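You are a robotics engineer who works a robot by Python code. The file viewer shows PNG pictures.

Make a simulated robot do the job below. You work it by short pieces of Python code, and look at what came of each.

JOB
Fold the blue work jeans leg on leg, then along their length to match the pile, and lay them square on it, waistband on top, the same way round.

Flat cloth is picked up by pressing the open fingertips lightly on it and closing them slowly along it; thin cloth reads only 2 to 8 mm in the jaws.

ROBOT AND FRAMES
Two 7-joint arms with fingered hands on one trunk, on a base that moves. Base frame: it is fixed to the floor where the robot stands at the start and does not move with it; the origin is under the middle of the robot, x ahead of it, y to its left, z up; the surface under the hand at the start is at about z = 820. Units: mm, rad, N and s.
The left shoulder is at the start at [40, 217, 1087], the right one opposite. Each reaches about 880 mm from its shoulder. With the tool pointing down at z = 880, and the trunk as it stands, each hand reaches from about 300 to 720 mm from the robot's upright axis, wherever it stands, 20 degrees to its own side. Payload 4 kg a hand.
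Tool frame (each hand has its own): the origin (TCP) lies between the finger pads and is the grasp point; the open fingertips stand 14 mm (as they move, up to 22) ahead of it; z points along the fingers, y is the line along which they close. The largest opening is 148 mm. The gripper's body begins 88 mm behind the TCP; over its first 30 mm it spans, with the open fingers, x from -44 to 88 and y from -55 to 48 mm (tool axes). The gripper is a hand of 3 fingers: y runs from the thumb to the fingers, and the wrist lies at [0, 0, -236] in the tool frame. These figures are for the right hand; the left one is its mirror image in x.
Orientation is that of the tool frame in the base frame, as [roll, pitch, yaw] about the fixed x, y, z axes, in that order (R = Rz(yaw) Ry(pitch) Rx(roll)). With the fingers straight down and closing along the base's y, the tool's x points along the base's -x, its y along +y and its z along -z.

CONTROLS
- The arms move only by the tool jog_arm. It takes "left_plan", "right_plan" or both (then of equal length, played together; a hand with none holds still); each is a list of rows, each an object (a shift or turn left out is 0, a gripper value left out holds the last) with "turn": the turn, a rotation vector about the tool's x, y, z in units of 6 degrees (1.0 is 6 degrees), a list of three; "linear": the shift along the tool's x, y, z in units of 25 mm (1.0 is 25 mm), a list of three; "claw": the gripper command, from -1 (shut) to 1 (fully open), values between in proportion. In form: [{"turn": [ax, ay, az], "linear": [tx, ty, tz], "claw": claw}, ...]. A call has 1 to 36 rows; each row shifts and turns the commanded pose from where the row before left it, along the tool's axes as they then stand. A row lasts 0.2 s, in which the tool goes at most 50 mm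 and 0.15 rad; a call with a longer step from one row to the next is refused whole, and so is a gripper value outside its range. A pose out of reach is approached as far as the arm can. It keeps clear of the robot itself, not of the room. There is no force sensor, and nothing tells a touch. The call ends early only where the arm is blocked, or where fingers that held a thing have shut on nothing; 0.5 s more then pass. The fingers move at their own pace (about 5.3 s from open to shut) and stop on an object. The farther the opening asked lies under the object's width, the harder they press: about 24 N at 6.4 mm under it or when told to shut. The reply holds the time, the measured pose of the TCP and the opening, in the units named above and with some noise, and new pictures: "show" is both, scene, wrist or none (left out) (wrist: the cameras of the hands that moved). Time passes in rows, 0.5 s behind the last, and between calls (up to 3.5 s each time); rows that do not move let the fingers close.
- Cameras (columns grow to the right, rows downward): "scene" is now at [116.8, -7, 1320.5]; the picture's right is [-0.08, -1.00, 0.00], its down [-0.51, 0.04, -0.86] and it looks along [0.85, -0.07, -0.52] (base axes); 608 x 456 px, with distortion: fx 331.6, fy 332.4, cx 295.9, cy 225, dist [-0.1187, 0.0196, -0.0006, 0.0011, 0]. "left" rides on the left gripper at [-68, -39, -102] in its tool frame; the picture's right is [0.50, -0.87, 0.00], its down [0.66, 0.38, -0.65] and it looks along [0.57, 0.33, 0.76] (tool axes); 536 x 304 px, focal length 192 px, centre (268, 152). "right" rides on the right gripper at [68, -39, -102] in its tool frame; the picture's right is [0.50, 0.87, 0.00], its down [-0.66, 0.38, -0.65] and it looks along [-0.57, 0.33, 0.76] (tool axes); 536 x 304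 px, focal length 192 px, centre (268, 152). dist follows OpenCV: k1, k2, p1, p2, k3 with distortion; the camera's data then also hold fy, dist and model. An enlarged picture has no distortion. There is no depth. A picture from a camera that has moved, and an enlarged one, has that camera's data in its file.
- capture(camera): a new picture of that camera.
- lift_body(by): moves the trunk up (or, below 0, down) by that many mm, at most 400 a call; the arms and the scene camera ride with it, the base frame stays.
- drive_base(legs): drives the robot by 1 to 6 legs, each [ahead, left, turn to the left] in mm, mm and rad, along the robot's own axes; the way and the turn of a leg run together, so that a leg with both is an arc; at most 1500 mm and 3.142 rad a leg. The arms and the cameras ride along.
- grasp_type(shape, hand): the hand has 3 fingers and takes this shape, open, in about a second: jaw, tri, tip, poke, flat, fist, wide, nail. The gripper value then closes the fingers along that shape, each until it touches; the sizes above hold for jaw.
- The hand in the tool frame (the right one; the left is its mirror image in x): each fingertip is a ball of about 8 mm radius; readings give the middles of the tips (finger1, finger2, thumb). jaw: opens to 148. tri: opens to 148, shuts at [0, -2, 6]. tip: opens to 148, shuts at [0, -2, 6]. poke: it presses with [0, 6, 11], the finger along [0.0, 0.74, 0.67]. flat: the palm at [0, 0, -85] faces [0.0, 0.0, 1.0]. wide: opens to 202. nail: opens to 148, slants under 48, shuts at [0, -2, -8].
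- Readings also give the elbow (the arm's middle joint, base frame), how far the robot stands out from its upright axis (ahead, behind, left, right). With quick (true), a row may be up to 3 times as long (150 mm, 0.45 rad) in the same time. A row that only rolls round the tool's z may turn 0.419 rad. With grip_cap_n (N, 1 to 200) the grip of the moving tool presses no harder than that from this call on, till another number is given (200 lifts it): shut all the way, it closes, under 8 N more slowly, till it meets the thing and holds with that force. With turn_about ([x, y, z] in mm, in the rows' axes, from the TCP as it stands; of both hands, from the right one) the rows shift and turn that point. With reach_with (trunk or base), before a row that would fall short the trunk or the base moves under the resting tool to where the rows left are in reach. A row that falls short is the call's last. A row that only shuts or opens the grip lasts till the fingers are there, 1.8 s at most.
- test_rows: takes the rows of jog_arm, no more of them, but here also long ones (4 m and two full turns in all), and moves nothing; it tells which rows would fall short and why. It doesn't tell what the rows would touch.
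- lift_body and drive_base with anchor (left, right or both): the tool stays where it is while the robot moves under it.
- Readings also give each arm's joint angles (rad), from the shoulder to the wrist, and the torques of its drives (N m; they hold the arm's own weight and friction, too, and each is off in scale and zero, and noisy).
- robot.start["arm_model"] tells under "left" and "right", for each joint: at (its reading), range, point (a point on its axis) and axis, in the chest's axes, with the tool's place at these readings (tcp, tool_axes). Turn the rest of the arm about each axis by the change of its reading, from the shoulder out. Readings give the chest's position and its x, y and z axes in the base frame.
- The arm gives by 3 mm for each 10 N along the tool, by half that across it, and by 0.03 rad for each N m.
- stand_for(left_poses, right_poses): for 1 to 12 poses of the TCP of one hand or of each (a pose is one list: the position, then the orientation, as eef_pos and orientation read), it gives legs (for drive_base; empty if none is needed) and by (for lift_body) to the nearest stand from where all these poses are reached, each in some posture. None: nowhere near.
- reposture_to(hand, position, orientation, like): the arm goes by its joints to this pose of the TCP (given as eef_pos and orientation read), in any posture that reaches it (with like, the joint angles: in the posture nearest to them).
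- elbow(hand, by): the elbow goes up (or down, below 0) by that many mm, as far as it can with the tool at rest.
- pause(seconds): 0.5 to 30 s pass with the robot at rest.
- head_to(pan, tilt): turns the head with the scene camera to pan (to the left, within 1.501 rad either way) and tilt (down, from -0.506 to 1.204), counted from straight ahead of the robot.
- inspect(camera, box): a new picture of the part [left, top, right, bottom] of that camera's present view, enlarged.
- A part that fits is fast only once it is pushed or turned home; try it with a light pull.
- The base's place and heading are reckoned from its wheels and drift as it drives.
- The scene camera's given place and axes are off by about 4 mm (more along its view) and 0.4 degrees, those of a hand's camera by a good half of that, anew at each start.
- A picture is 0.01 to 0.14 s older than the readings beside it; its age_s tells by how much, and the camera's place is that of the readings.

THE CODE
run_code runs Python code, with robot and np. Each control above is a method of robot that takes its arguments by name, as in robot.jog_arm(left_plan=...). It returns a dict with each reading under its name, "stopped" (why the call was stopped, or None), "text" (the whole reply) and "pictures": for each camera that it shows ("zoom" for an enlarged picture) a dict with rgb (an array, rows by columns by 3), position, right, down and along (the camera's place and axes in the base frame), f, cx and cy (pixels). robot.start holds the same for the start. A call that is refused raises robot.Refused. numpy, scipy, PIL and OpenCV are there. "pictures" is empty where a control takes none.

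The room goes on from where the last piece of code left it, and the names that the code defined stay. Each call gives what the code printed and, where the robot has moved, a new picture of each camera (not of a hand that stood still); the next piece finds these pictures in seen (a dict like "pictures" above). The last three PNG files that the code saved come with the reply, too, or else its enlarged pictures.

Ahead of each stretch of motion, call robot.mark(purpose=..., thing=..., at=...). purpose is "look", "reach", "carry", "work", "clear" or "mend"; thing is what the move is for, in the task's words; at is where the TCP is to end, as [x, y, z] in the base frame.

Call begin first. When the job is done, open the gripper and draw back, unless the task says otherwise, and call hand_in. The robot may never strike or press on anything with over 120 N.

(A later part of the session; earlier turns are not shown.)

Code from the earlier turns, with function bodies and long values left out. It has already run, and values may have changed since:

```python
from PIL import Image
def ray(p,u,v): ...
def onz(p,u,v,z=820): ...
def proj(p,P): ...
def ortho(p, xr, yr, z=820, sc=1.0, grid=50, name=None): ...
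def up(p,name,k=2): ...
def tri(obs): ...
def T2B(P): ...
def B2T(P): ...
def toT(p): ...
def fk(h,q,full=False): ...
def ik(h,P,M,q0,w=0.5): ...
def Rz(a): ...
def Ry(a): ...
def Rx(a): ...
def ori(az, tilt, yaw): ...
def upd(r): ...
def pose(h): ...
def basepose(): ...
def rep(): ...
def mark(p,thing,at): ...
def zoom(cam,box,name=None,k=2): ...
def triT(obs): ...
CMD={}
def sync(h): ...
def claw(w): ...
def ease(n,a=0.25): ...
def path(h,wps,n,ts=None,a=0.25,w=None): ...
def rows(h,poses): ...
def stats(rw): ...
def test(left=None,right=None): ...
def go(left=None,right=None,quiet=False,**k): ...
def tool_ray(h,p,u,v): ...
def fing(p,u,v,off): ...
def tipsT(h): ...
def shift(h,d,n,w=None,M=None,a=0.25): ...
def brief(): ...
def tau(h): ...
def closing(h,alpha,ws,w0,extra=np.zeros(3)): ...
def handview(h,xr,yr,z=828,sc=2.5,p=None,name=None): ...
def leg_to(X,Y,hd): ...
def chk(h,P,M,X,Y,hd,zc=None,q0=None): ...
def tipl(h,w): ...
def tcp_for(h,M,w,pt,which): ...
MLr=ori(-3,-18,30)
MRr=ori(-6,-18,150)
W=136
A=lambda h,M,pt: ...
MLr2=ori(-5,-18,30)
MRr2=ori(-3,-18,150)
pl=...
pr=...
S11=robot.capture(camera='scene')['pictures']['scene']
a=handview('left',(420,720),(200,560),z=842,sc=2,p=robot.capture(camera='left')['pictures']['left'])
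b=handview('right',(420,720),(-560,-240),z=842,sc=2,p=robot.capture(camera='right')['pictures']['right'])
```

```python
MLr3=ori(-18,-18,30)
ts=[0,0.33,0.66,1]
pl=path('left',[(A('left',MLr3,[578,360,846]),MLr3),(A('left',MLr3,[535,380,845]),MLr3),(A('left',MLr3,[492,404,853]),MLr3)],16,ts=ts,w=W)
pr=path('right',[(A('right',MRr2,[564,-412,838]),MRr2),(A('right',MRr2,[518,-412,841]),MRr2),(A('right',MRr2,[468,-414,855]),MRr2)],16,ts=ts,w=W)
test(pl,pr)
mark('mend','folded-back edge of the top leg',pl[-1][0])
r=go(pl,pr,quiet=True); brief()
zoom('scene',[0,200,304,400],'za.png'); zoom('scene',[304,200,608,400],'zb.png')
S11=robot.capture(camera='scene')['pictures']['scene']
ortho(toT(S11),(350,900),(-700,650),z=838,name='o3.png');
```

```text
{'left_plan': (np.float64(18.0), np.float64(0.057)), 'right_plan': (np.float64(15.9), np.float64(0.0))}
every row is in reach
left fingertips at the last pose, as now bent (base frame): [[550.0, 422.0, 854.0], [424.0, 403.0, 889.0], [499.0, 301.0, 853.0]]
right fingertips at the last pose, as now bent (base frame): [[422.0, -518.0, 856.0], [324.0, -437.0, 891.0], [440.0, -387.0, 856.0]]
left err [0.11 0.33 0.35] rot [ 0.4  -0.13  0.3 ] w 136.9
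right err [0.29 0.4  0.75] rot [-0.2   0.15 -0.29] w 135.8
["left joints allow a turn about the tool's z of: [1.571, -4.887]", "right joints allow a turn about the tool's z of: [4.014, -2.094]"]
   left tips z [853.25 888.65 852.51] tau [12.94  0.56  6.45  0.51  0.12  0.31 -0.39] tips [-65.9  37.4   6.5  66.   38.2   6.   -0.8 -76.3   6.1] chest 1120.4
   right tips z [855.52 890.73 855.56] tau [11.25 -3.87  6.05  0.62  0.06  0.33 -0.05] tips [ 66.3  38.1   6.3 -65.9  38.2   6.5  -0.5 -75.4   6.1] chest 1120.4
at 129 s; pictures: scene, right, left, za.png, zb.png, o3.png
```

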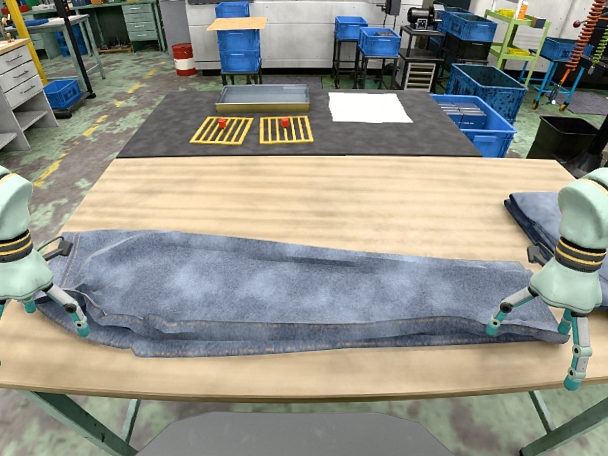

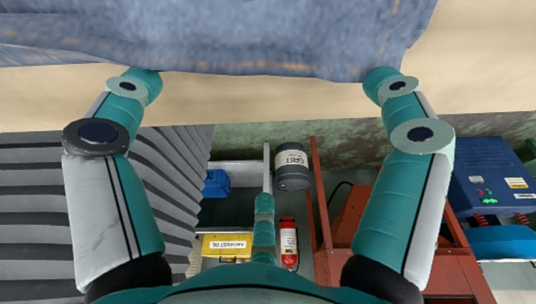

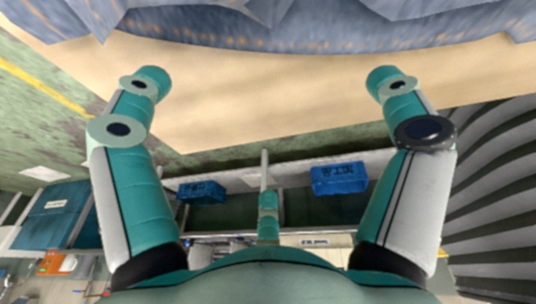

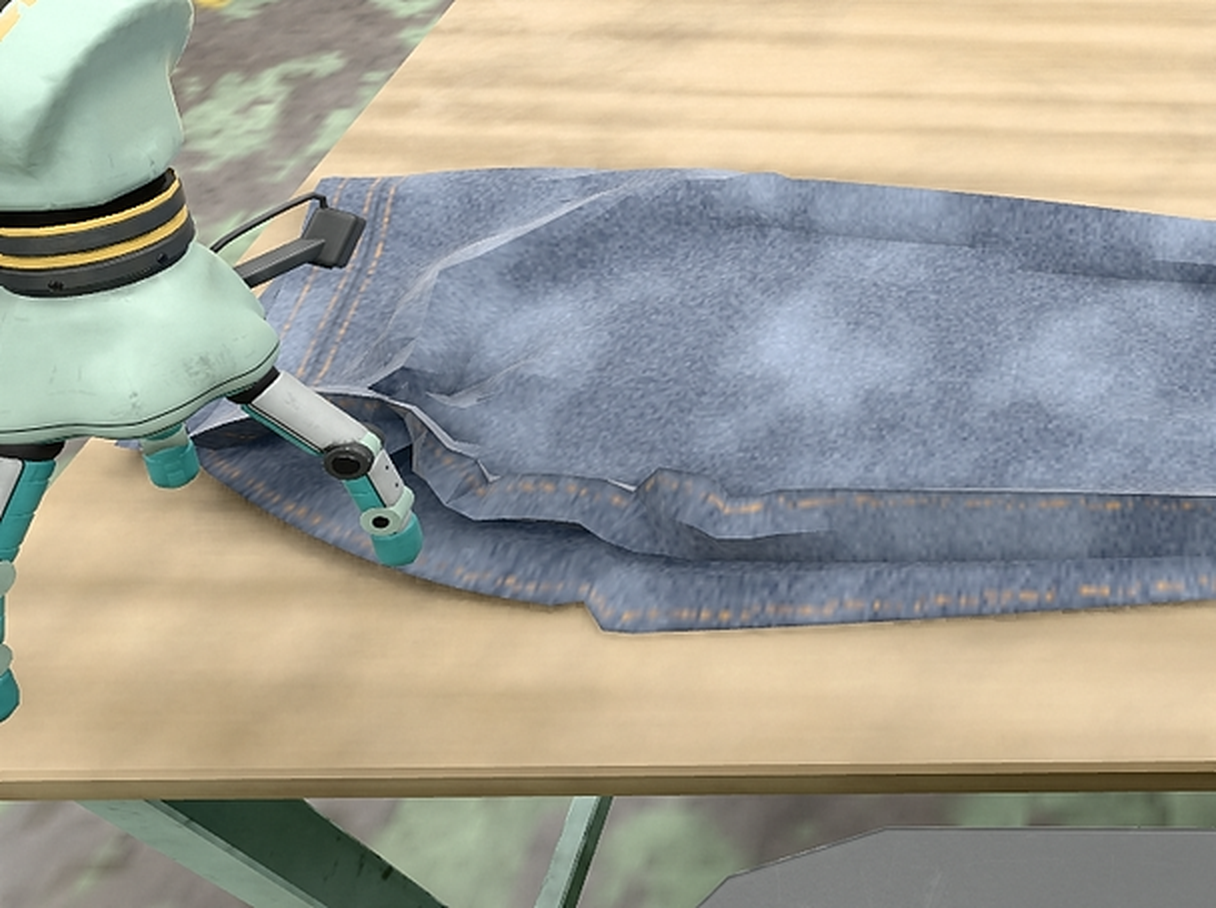

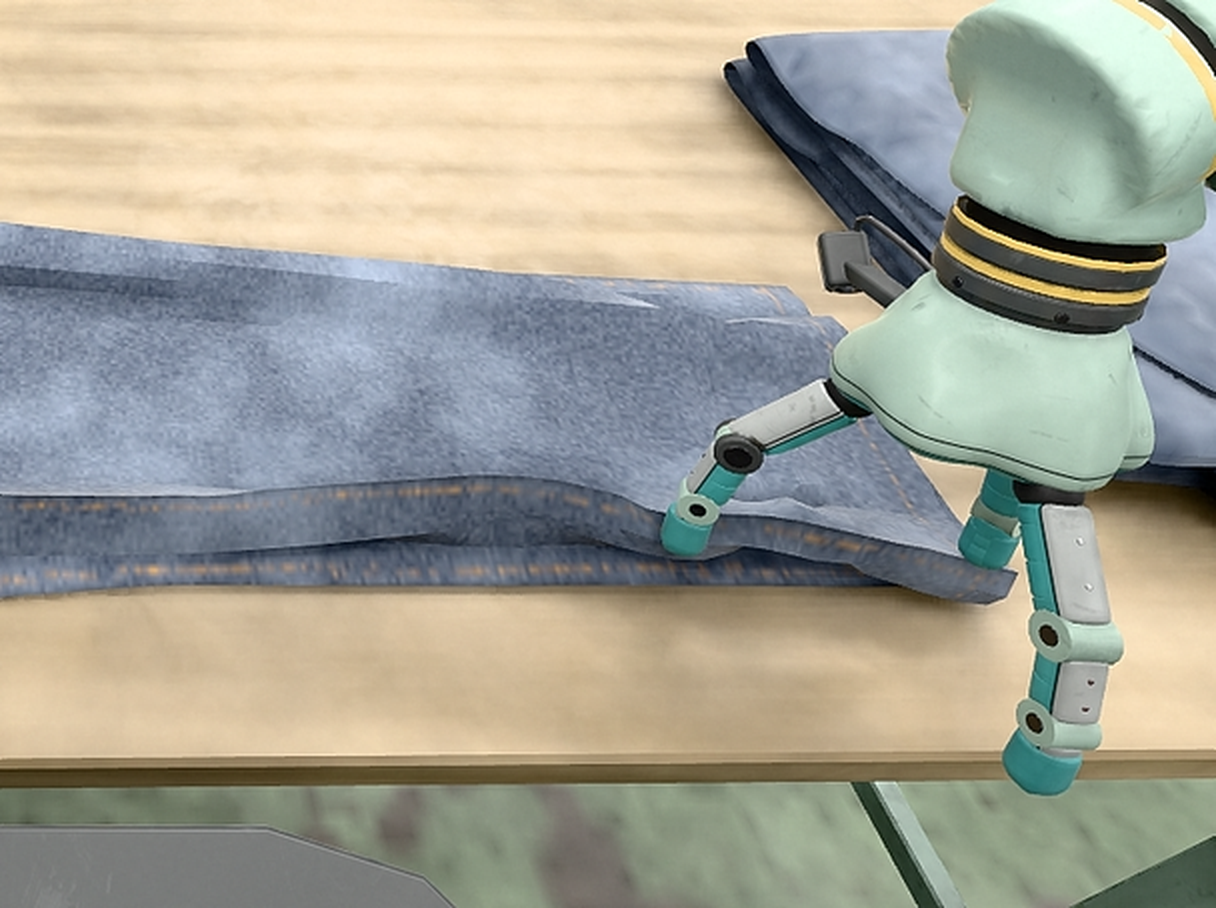

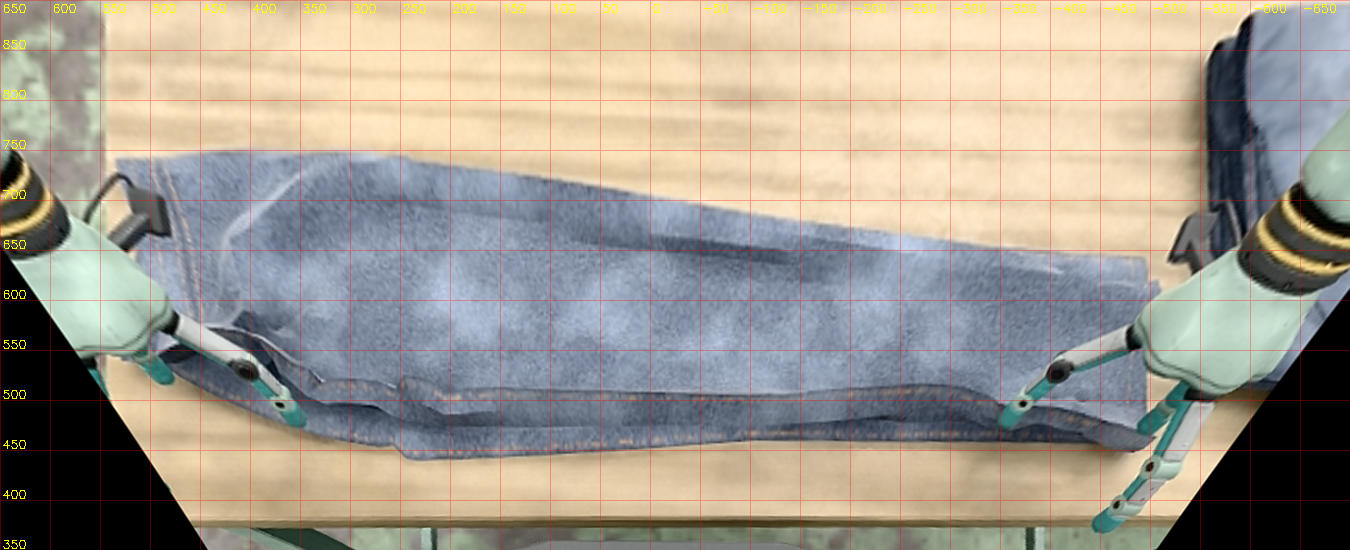

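```python
MLp=ori(-5,0,30); MRp=ori(0,0,150); W2=56
pl=path('left',[(CMD['left'][0]+[0,-5,40],MLr3),([505,285,915],MLp)],15,ts=[0,0.3,1],w=W2)
pr=path('right',[(CMD['right'][0]+[0,5,40],MRr2),([503,-170,915],MRp)],15,ts=[0,0.25,1],w=W2)
test(pl,pr)
mark('mend','outer seam of the top leg',[505,285,850])
r=go(pl,pr,quiet=True); brief()
S12=robot.capture(camera='scene')['pictures']['scene']
ortho(toT(S12),(350,900),(-700,650),z=838,name='o3.png')
L7=robot.capture(camera='left')['pictures']['left']; R7=robot.capture(camera='right')['pictures']['right']
Zs=zoom('scene',[0,220,220,385],'za.png')
Zs2=zoom('scene',[300,220,520,385],'zb.png')
```

```text
{'left_plan': (np.float64(22.5), np.float64(0.049)), 'right_plan': (np.float64(40.5), np.float64(0.038))}
every row is in reach
left fingertips at the last pose, as now bent (base frame): [[576.0, 300.0, 909.0], [452.0, 254.0, 909.0], [554.0, 170.0, 909.0]]
right fingertips at the last pose, as now bent (base frame): [[520.0, -281.0, 910.0], [411.0, -206.0, 909.0], [531.0, -150.0, 909.0]]
left err [ 0.33  0.44 -0.7 ] rot [ 0.26 -0.07  0.06] w 55.6
right err [1.08 0.4  0.5 ] rot [0.16 0.1  0.14] w 55.9
["left joints allow a turn about the tool's z of: [2.269, -4.189]", "right joints allow a turn about the tool's z of: [3.84, -2.793]"]
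   left tips z [908.26 907.97 908.17] tau [12.92  1.4   6.98  0.47  0.01 -0.07 -0.29] tips [-30.9  18.3   6.2  31.4  17.9   6.3   0.4 -35.7   6. ] chest 1120.6
   right tips z [908.98 910.27 909.86] tau [14.34 -0.94  6.27 -0.29 -0.1  -0.06 -0.1 ] tips [ 31.   18.    6.4 -30.8  16.8   5.3  -0.4 -37.    5.7] chest 1120.6
at 133 s; pictures: scene, right, left, o3.png, za.png, zb.png
```

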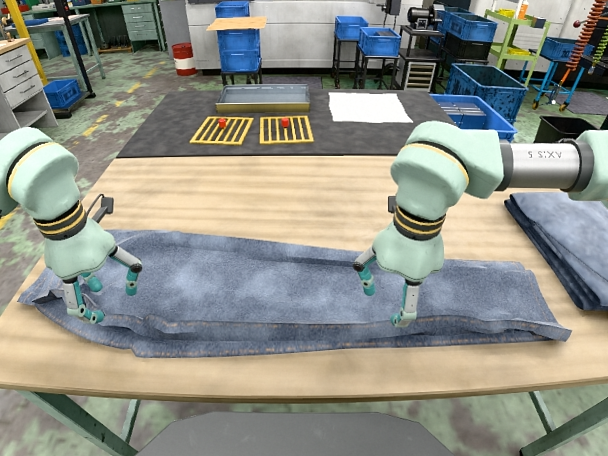

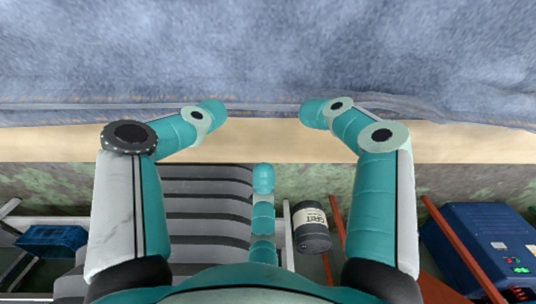

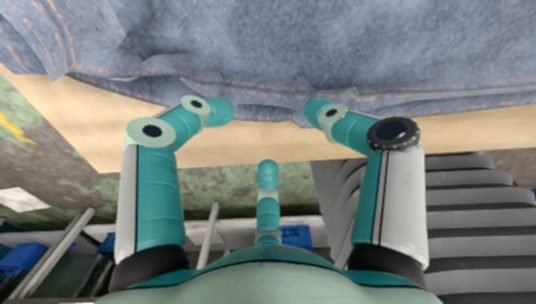

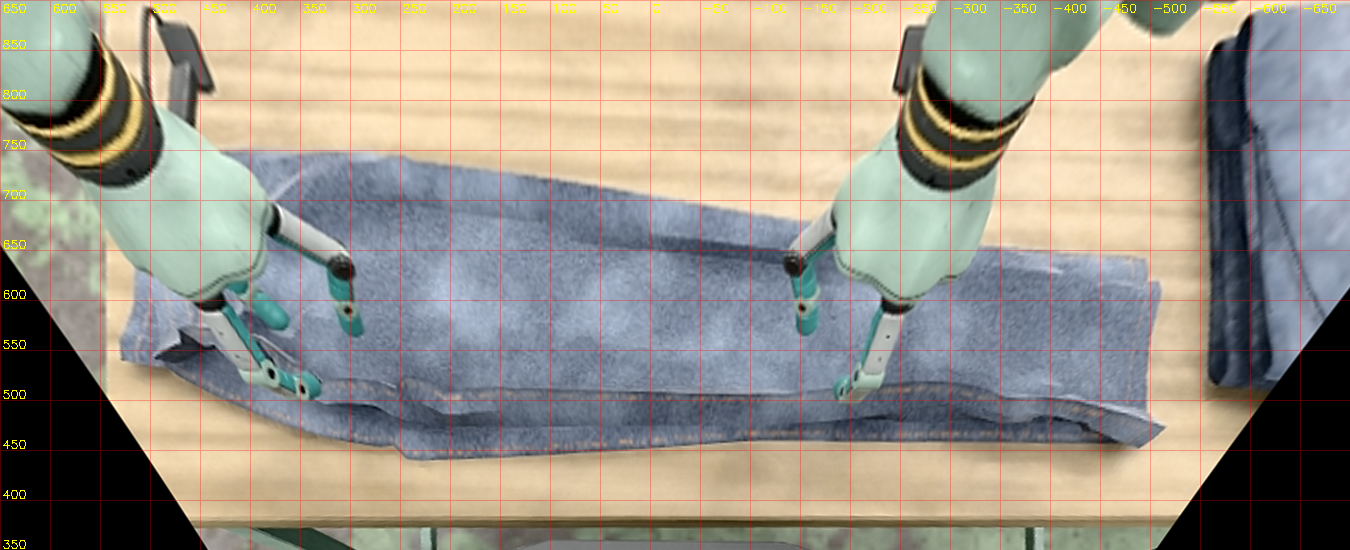

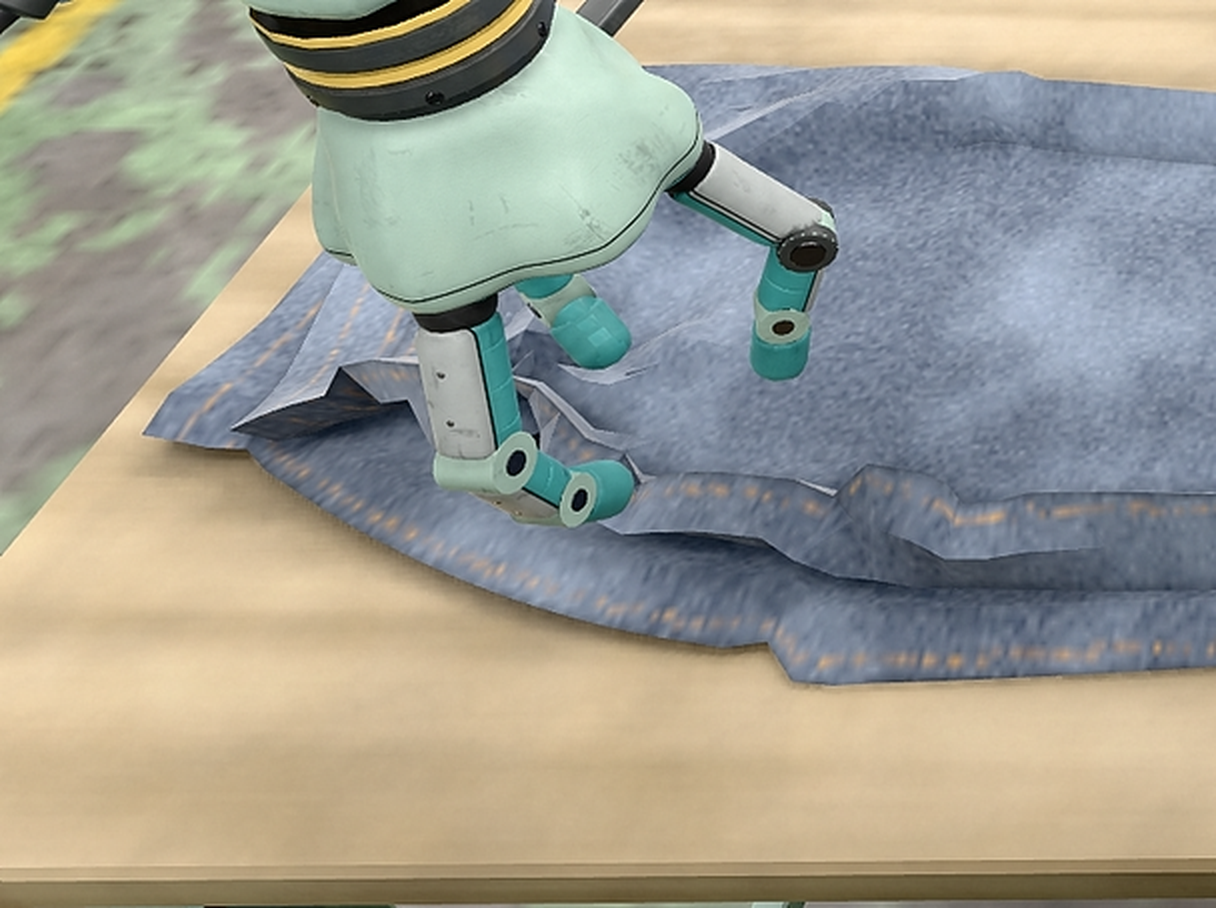

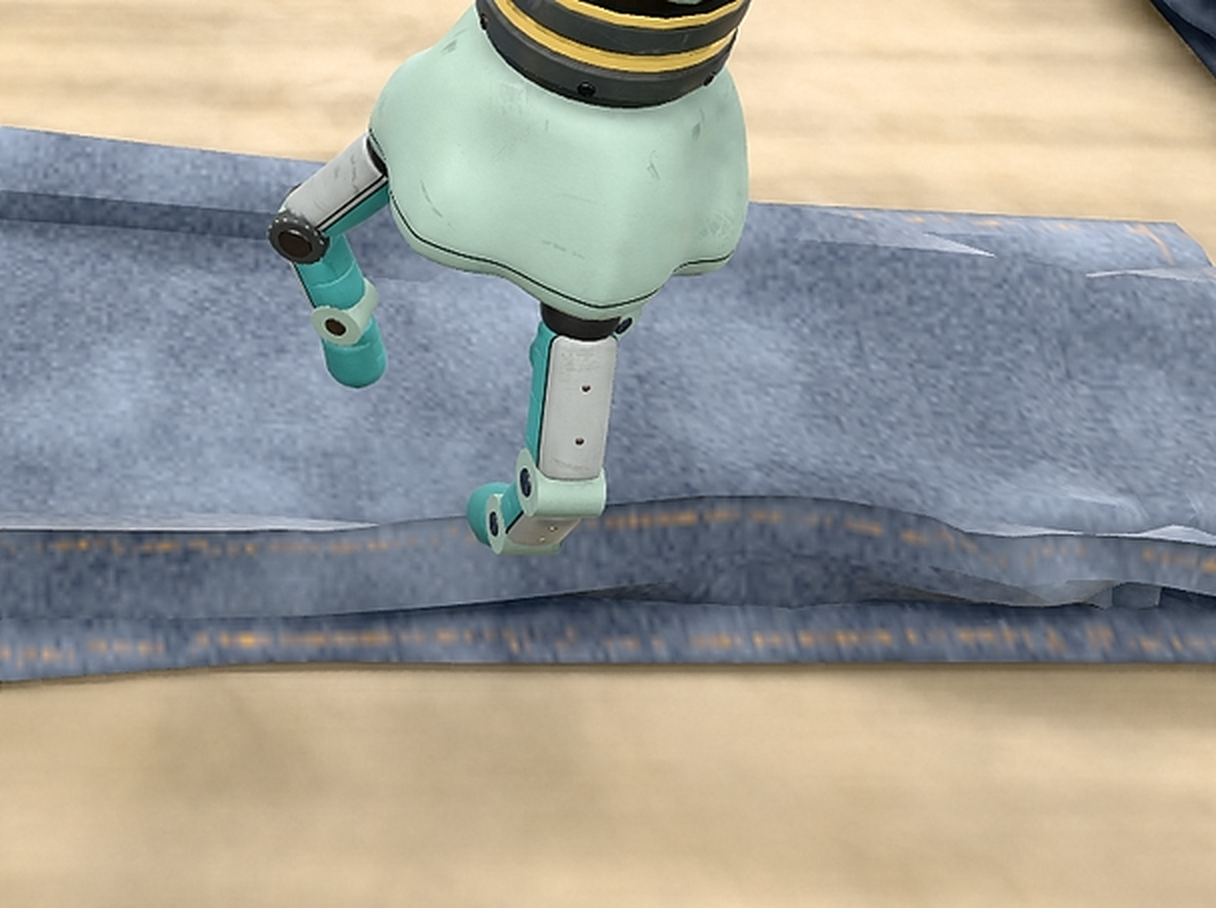

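```python
Zl=zoom('left',[190,50,380,160],'zl.png'); Zr=zoom('right',[170,60,360,170],'zr.png')
def line_tri(obs):
    A_=[];b_=[];ys=[]
    for p,u,v in obs:
        d=B2T(ray(p,u,v));o=B2T(p['position']); A_.append([d[2],-d[0]]); b_.append(d[2]*o[0]-d[0]*o[2])
    x,z=np.linalg.lstsq(np.array(A_),np.array(b_),rcond=None)[0]
    return round(x,1),round(z,1),[round(B2T(onz(p,u,v,z))[1]) for p,u,v in obs]
```

```text
at 133 s; pictures: zl.png, zr.png
```

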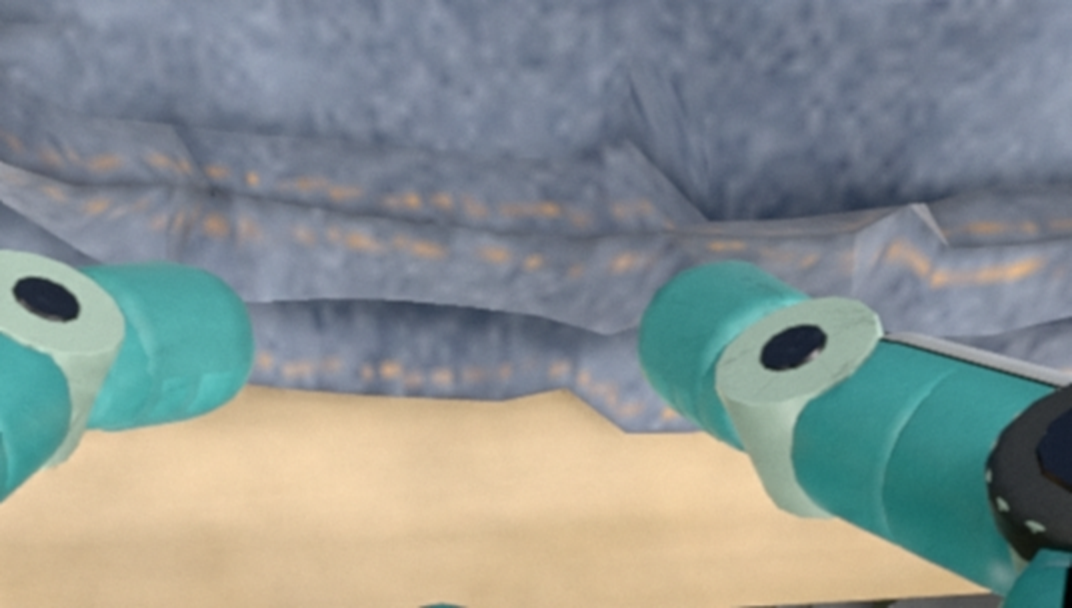

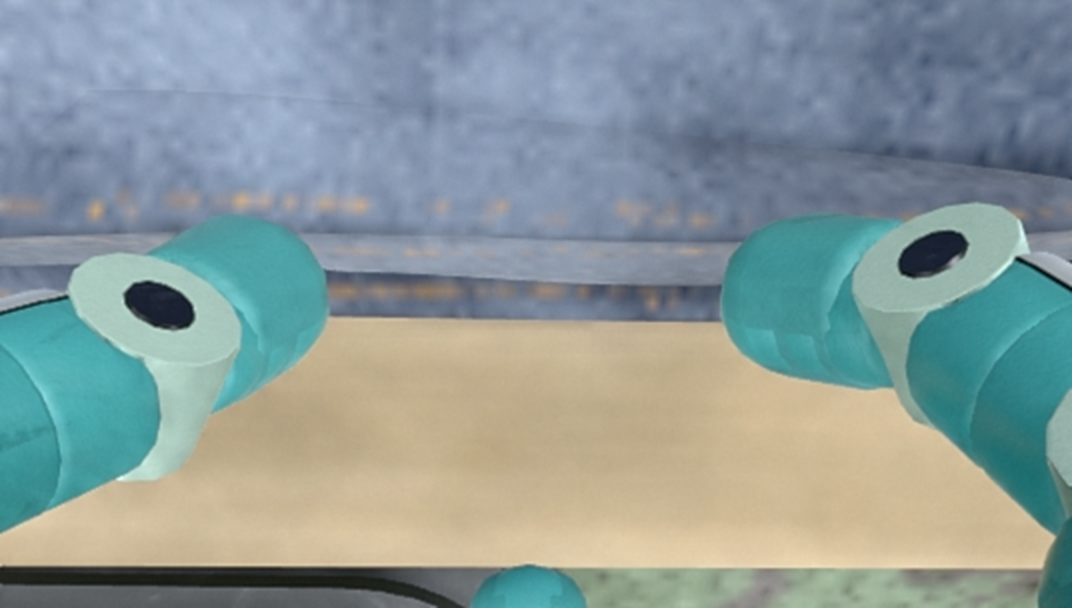

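```python
print('L seam',line_tri([(Zs,720/2,473/2),(Zl,430/2,225/2)]))
print('L peak',triT([(Zs,868/2,465/2),(Zl,920/2,205/2)]))
print('L lower notch',triT([(Zs,795/2,682/2),(Zl,625/2,432/2)]))
print('R seam',line_tri([(Zs2,440/2,518/2),(Zr,450/2,237/2)]))
print('R lower edge',line_tri([(Zs2,440/2,665/2),(Zr,450/2,320/2)]))
```

```text
L seam (np.float64(513.9), np.float64(849.0), [292, 287])
L peak (array([512.16, 222.89, 866.52]), [9.9, 9.9])
L lower notch (array([450.07, 250.25, 819.01]), [1.0, 1.0])
R seam (np.float64(500.7), np.float64(853.1), [-169, -153])
R lower edge (np.float64(466.2), np.float64(821.9), [-168, -148])
at 133 s; pictures: none, as the robot has not moved
```

```python
pl=path('left',[([511,290,846],MLp)],6,w=W2); pr=path('right',[([500,-170,847],MRp)],6,w=W2)
for w in (50,44,38,32,26,20,14,0,0):
    pl.append((pl[5][0],MLp,w)); pr.append((pr[5][0],MRp,w))
r=go(pl,pr,quiet=True); brief()
zoom('left',[170,70,370,200],'zl.png'); zoom('right',[170,70,370,200],'zr.png'); zoom('scene',[30,270,190,390],'za.png');
```

```text
left err [0.41 0.67 0.1 ] rot [ 0.2  -0.22  0.06] w 17.6
right err [ 0.71 -0.09  0.3 ] rot [0.16 0.1  0.14] w 15.1
["left joints allow a turn about the tool's z of: [2.443, -4.189]", "right joints allow a turn about the tool's z of: [3.665, -2.967]"]
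   left tips z [845.24 845.08 843.58] tau [12.34  2.89  5.9   1.23  0.12  0.14 -0.33] tips [ -7.1   3.    0.9   5.7   3.9   1.    0.5 -10.6   2.5] chest 1120.7
   right tips z [845.38 844.62 845.11] tau [14.94 -0.94  6.17  0.85 -0.12 -0.04 -0.06] tips [ 6.4  2.4  1.9 -7.6  2.9  2.7  0.6 -7.9  2.2] chest 1120.7
at 138 s; pictures: scene, right, left, zl.png, zr.png, za.png
```

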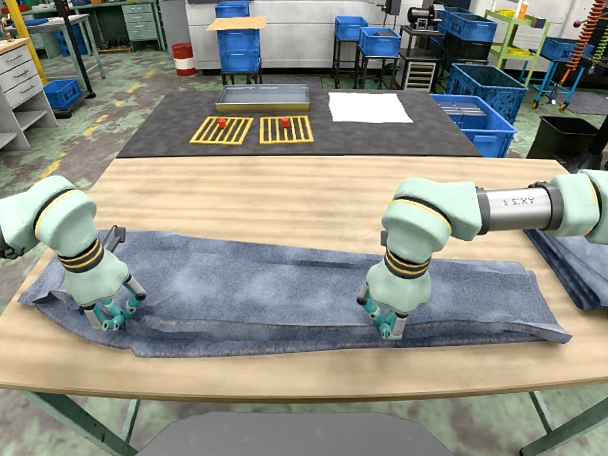

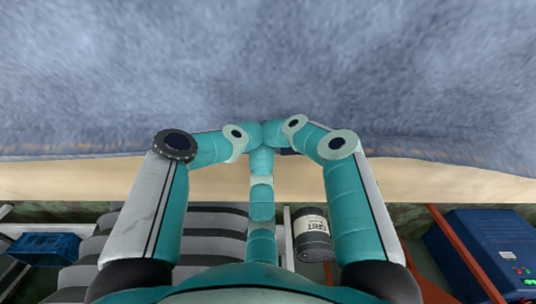

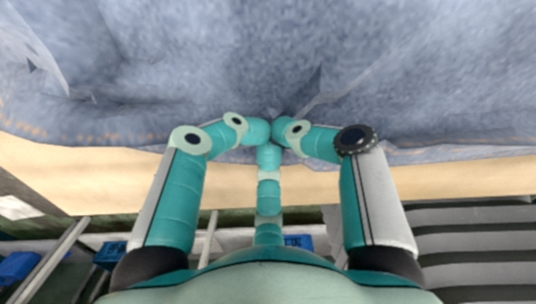

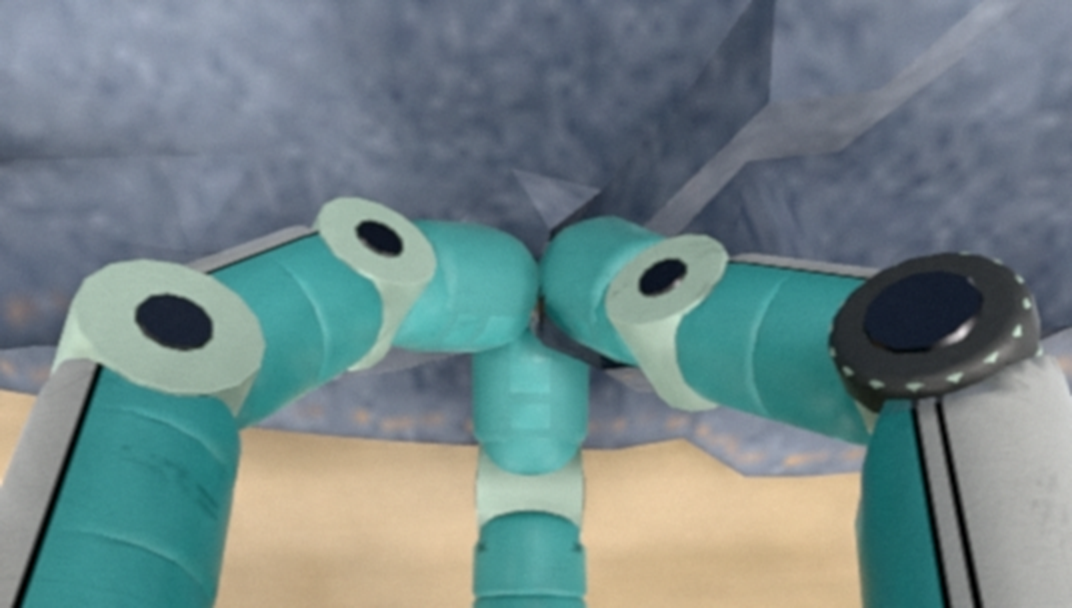

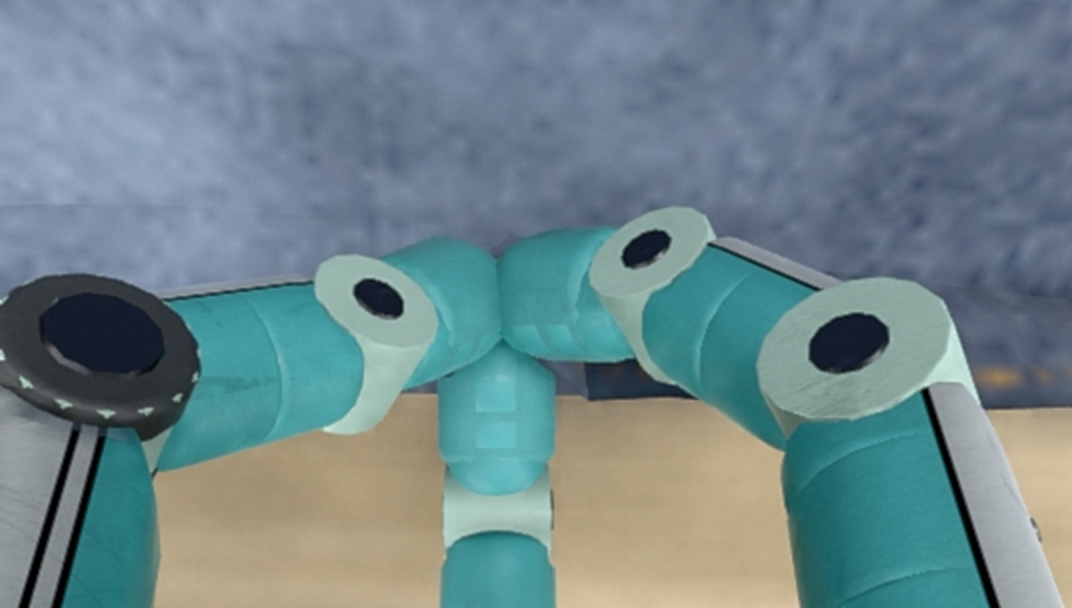

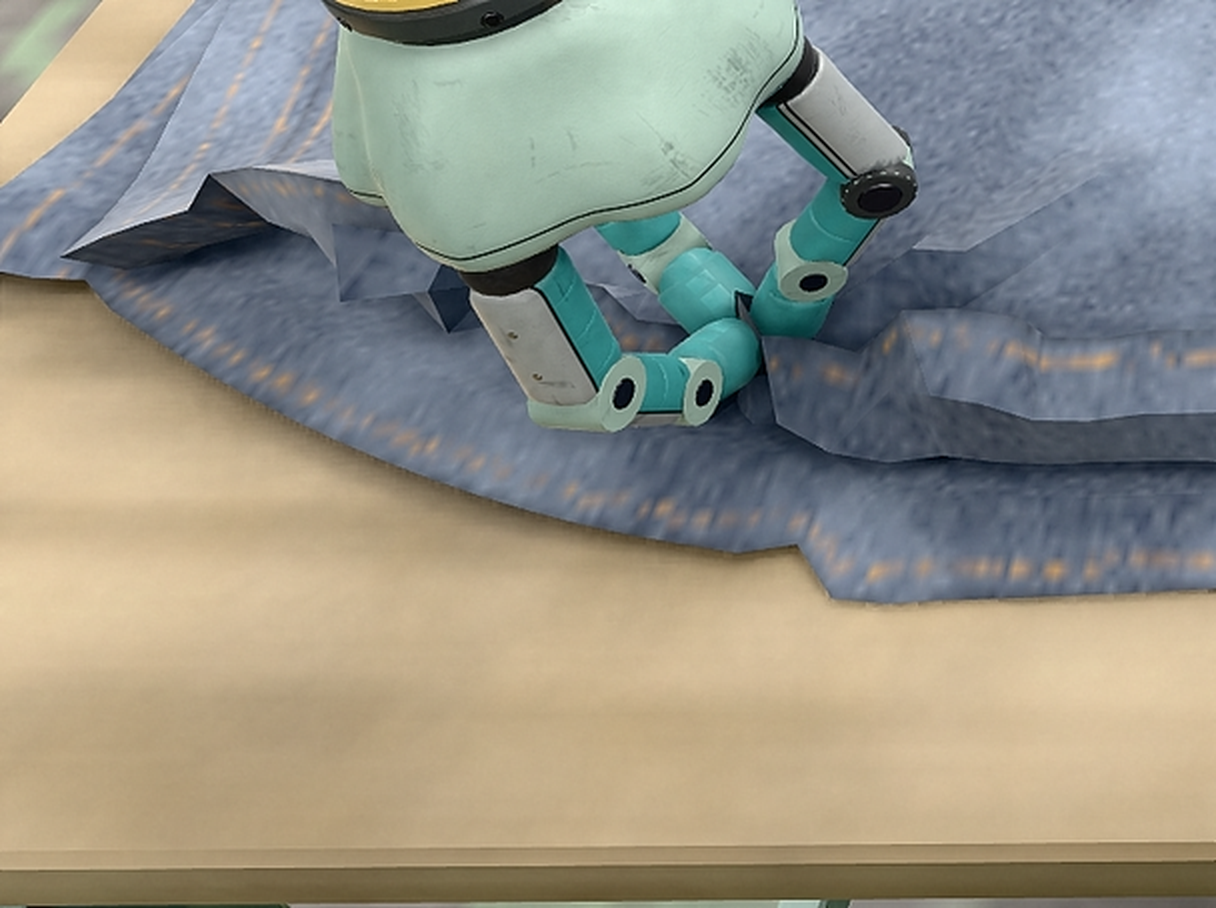

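```python
pl=path('left',[([485,292,853],MLp),([458,294,856],ori(-5,10,30))],9,w=0); pr=path('right',[([480,-170,846],MRp),([462,-170,846],MRp)],9,w=0)
test(pl,pr)
mark('mend','outer seam of the top leg',[458,294,856])
r=go(pl,pr,quiet=True); brief()
zoom('scene',[0,220,304,410],'za.png'); zoom('scene',[304,220,608,410],'zb.png')
S12=robot.capture(camera='scene')['pictures']['scene']
ortho(toT(S12),(350,900),(-700,650),z=838,name='o3.png');
```

```text
{'left_plan': (np.float64(9.3), np.float64(0.046)), 'right_plan': (np.float64(5.6), np.float64(0.0))}
every row is in reach
left fingertips at the last pose, as now bent (base frame): [[487.0, 259.0, 856.0], [475.0, 255.0, 854.0], [485.0, 244.0, 855.0]]
right fingertips at the last pose, as now bent (base frame): [[451.0, -214.0, 844.0], [438.0, -206.0, 844.0], [451.0, -202.0, 844.0]]
left err [ 0.18  0.68 -0.7 ] rot [ 0.17 -0.05  0.22] w 17.3
right err [0.55 0.18 0.  ] rot [0.16 0.1  0.14] w 14.9
["left joints allow a turn about the tool's z of: [2.618, -4.014]", "right joints allow a turn about the tool's z of: [3.665, -3.142]"]
   left tips z [855.24 852.29 853.45] tau [10.69  3.34  6.06  1.17  0.28  0.22 -0.33] tips [ -7.1   3.    0.9   5.8   3.    1.9  -0.1 -10.6   2.8] chest 1120.6
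   right tips z [844.08 843.32 843.81] tau [13.96 -0.67  5.55  1.24  0.13  0.14 -0.06] tips [ 6.4  2.4  1.9 -7.6  2.9  2.7  0.6 -7.9  2.2] chest 1120.6
at 141 s; pictures: scene, right, left, za.png, zb.png, o3.png
```

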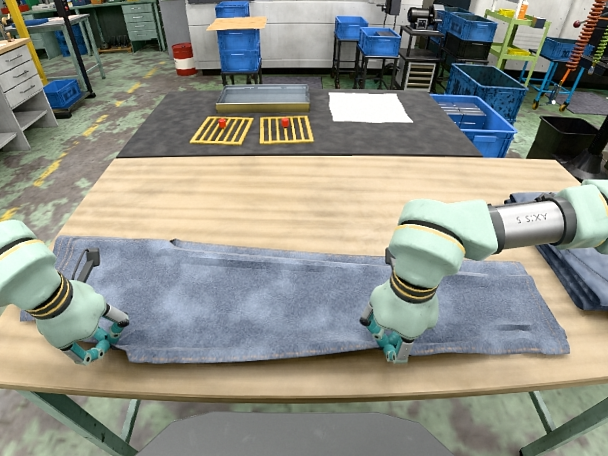

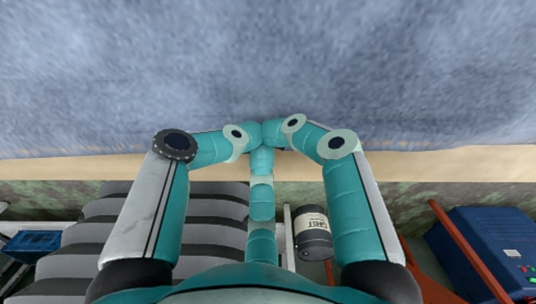

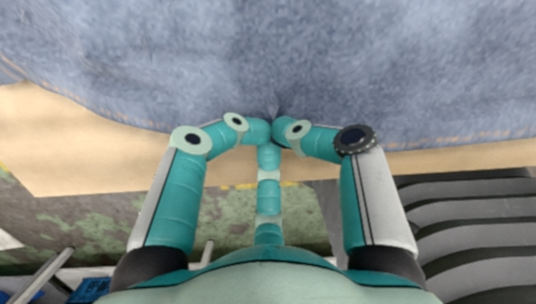

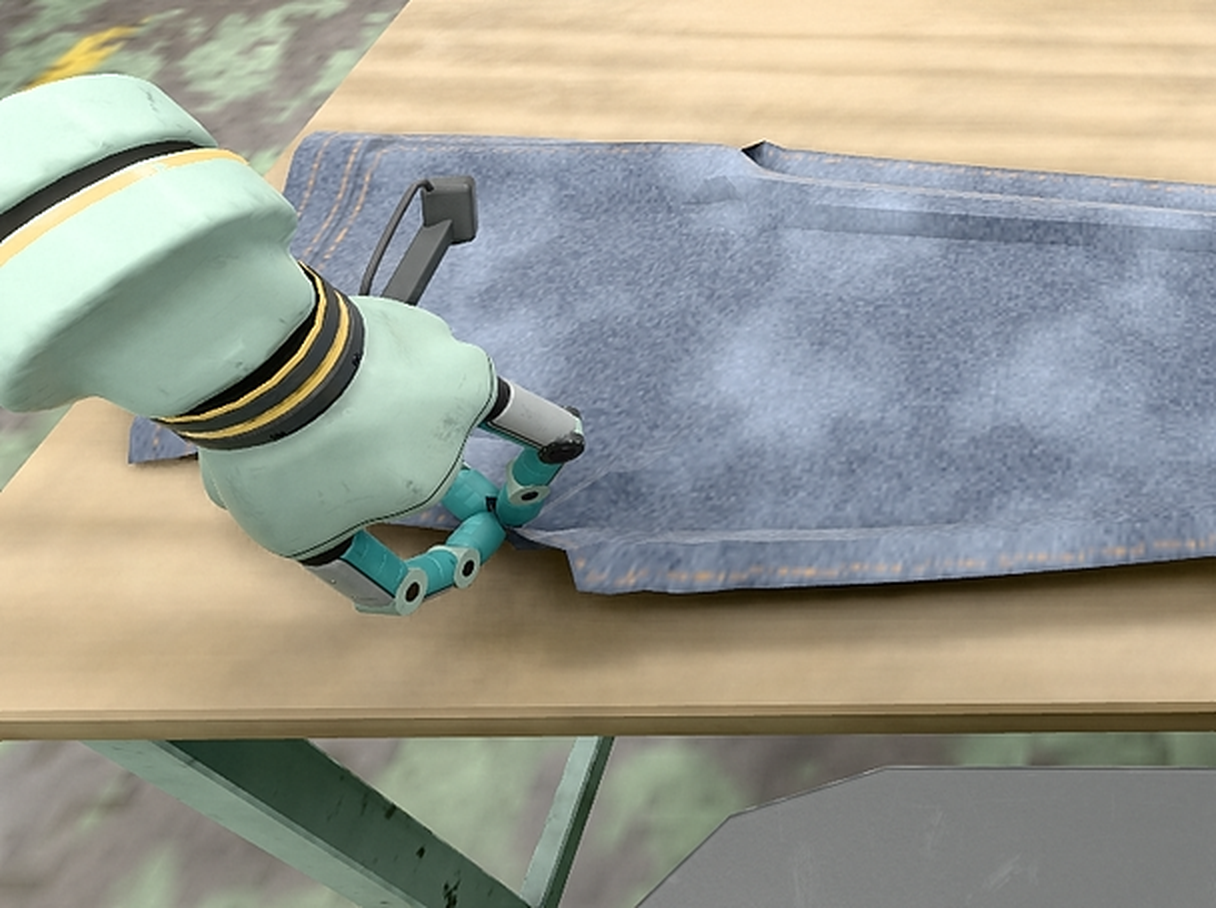

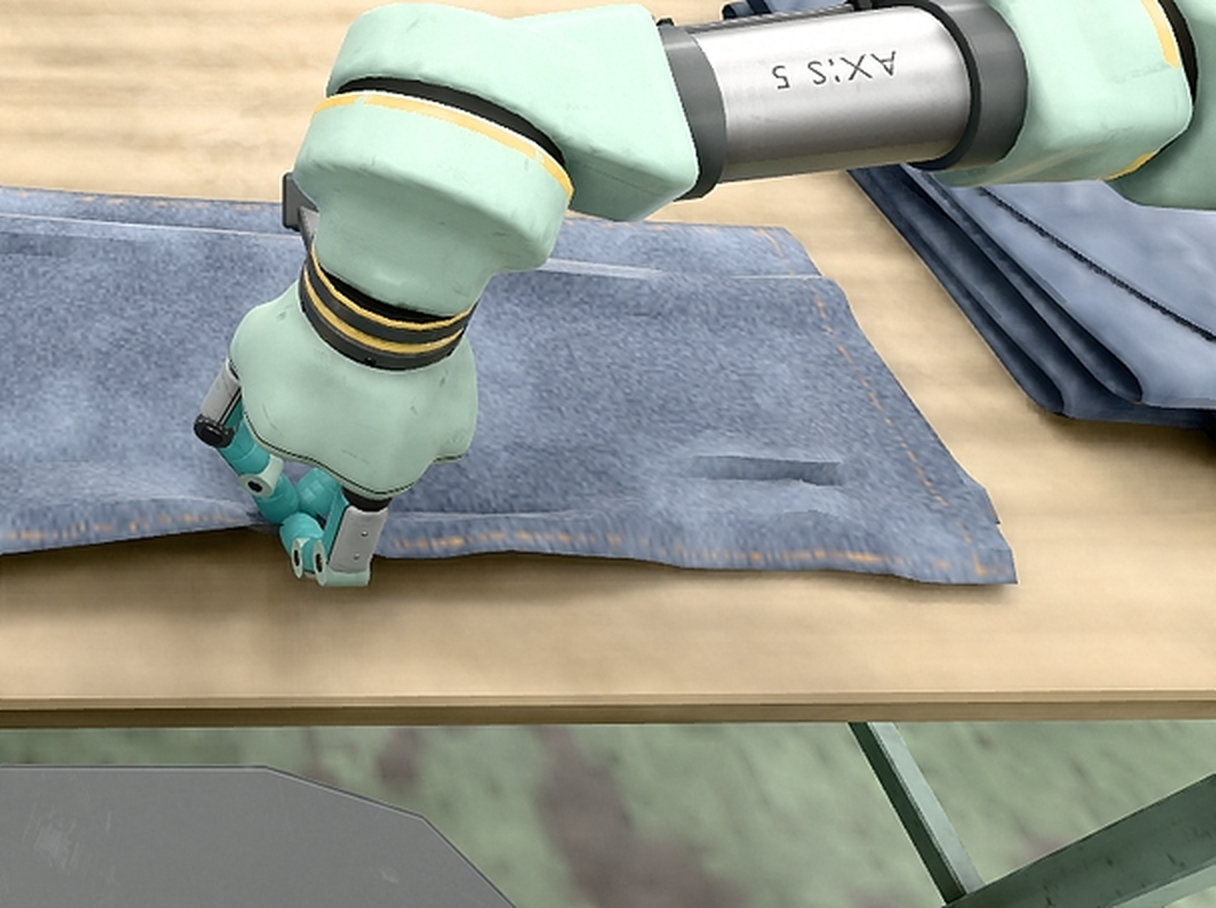

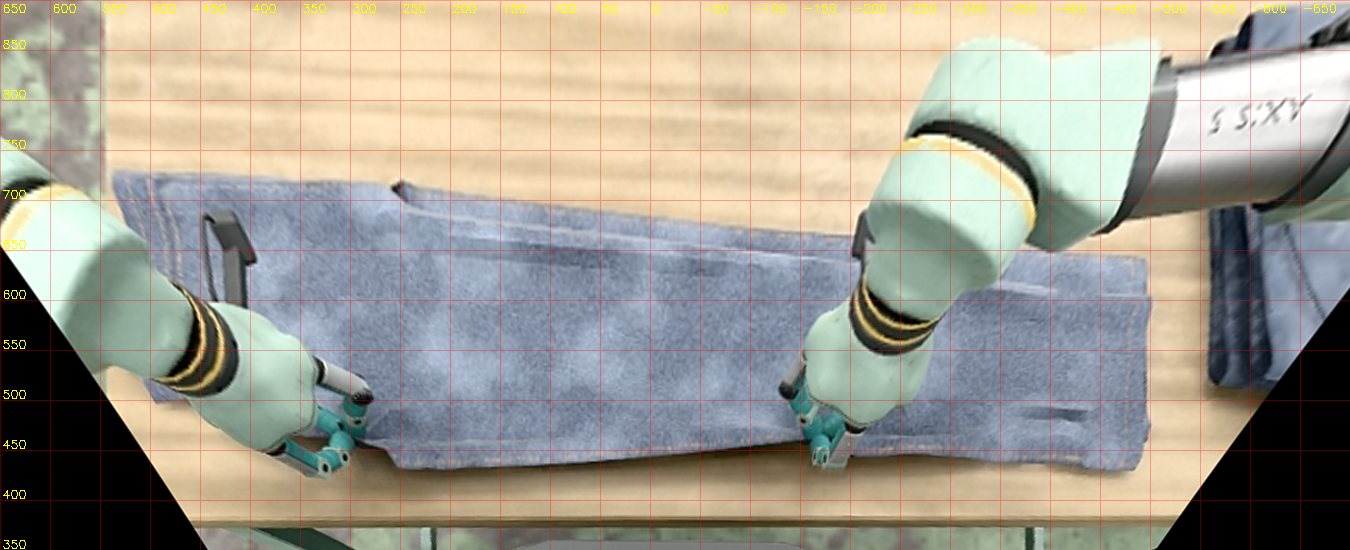

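```python
PL,ML_,_=CMD['left']; PR,MR_,_=CMD['right']
pl=[(PL+[0.8*(i+1),0,0.6*(i+1)],ML_,60) for i in range(5)]; pr=[(PR+[0.8*(i+1),0,1.0*(i+1)],MR_,86) for i in range(5)]
sv={h:list(CMD[h]) for h in CMD}
CMD['left']=list(pl[-1]); CMD['right']=list(pr[-1])
MRh=ori(90,10,90)
pl+=path('left',[(PL+[4,5,60],ML_),([540,420,1000],ori(-5,5,45))],15,ts=[0,0.3,1],w=80)
pr+=path('right',[(PR+[4,-5,60],MR_),([535,-455,935],MRh)],15,ts=[0,0.25,1],w=86)
CMD.update(sv)
test(pl,pr)
mark('reach','both cuffs',[535,-462,840])
r=go(pl,pr,quiet=True); brief()
S13=robot.capture(camera='scene')['pictures']['scene']
ortho(toT(S13),(350,950),(-900,650),z=835,name='o3.png',sc=0.9)
L8=robot.capture(camera='left')['pictures']['left']; R8=robot.capture(camera='right')['pictures']['right']
up(R8,'r.png'); up(L8,'l.png')
```

```text
{'left_plan': (np.float64(25.9), np.float64(0.035)), 'right_plan': (np.float64(47.4), np.float64(0.065))}
every row is in reach
left fingertips at the last pose, as now bent (base frame): [[577.0, 379.0, 1000.0], [566.0, 371.0, 998.0], [579.0, 363.0, 999.0]]
right fingertips at the last pose, as now bent (base frame): [[501.0, -501.0, 933.0], [486.0, -501.0, 933.0], [495.0, -491.0, 935.0]]
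left err [-1.02 -0.33  0.9 ] rot [ 0.24 -0.27 -0.03] w 79.4
right err [0.16 0.1  0.2 ] rot [ 0.    0.17 -0.12] w 85.6
["left joints allow a turn about the tool's z of: [1.92, -4.538]", "right joints allow a turn about the tool's z of: [4.887, -1.222]"]
   left tips z [996.12 990.77 997.13] tau [11.93 -1.32  6.85 -0.1   0.1  -0.19 -0.26] tips [-40.5  23.7   6.1  40.8  24.1   5.9   0.8 -48.2   6.7] chest 1120.5
   right tips z [925.14 924.09 938.  ] tau [11.35 -6.37  6.6  -0.01  0.09  0.06 -0.06] tips [ 44.1  25.4   5.6 -43.9  25.6   6.9   0.1 -50.7   6.1] chest 1120.5
at 146 s; pictures: scene, right, left, o3.png, r.png, l.png
```

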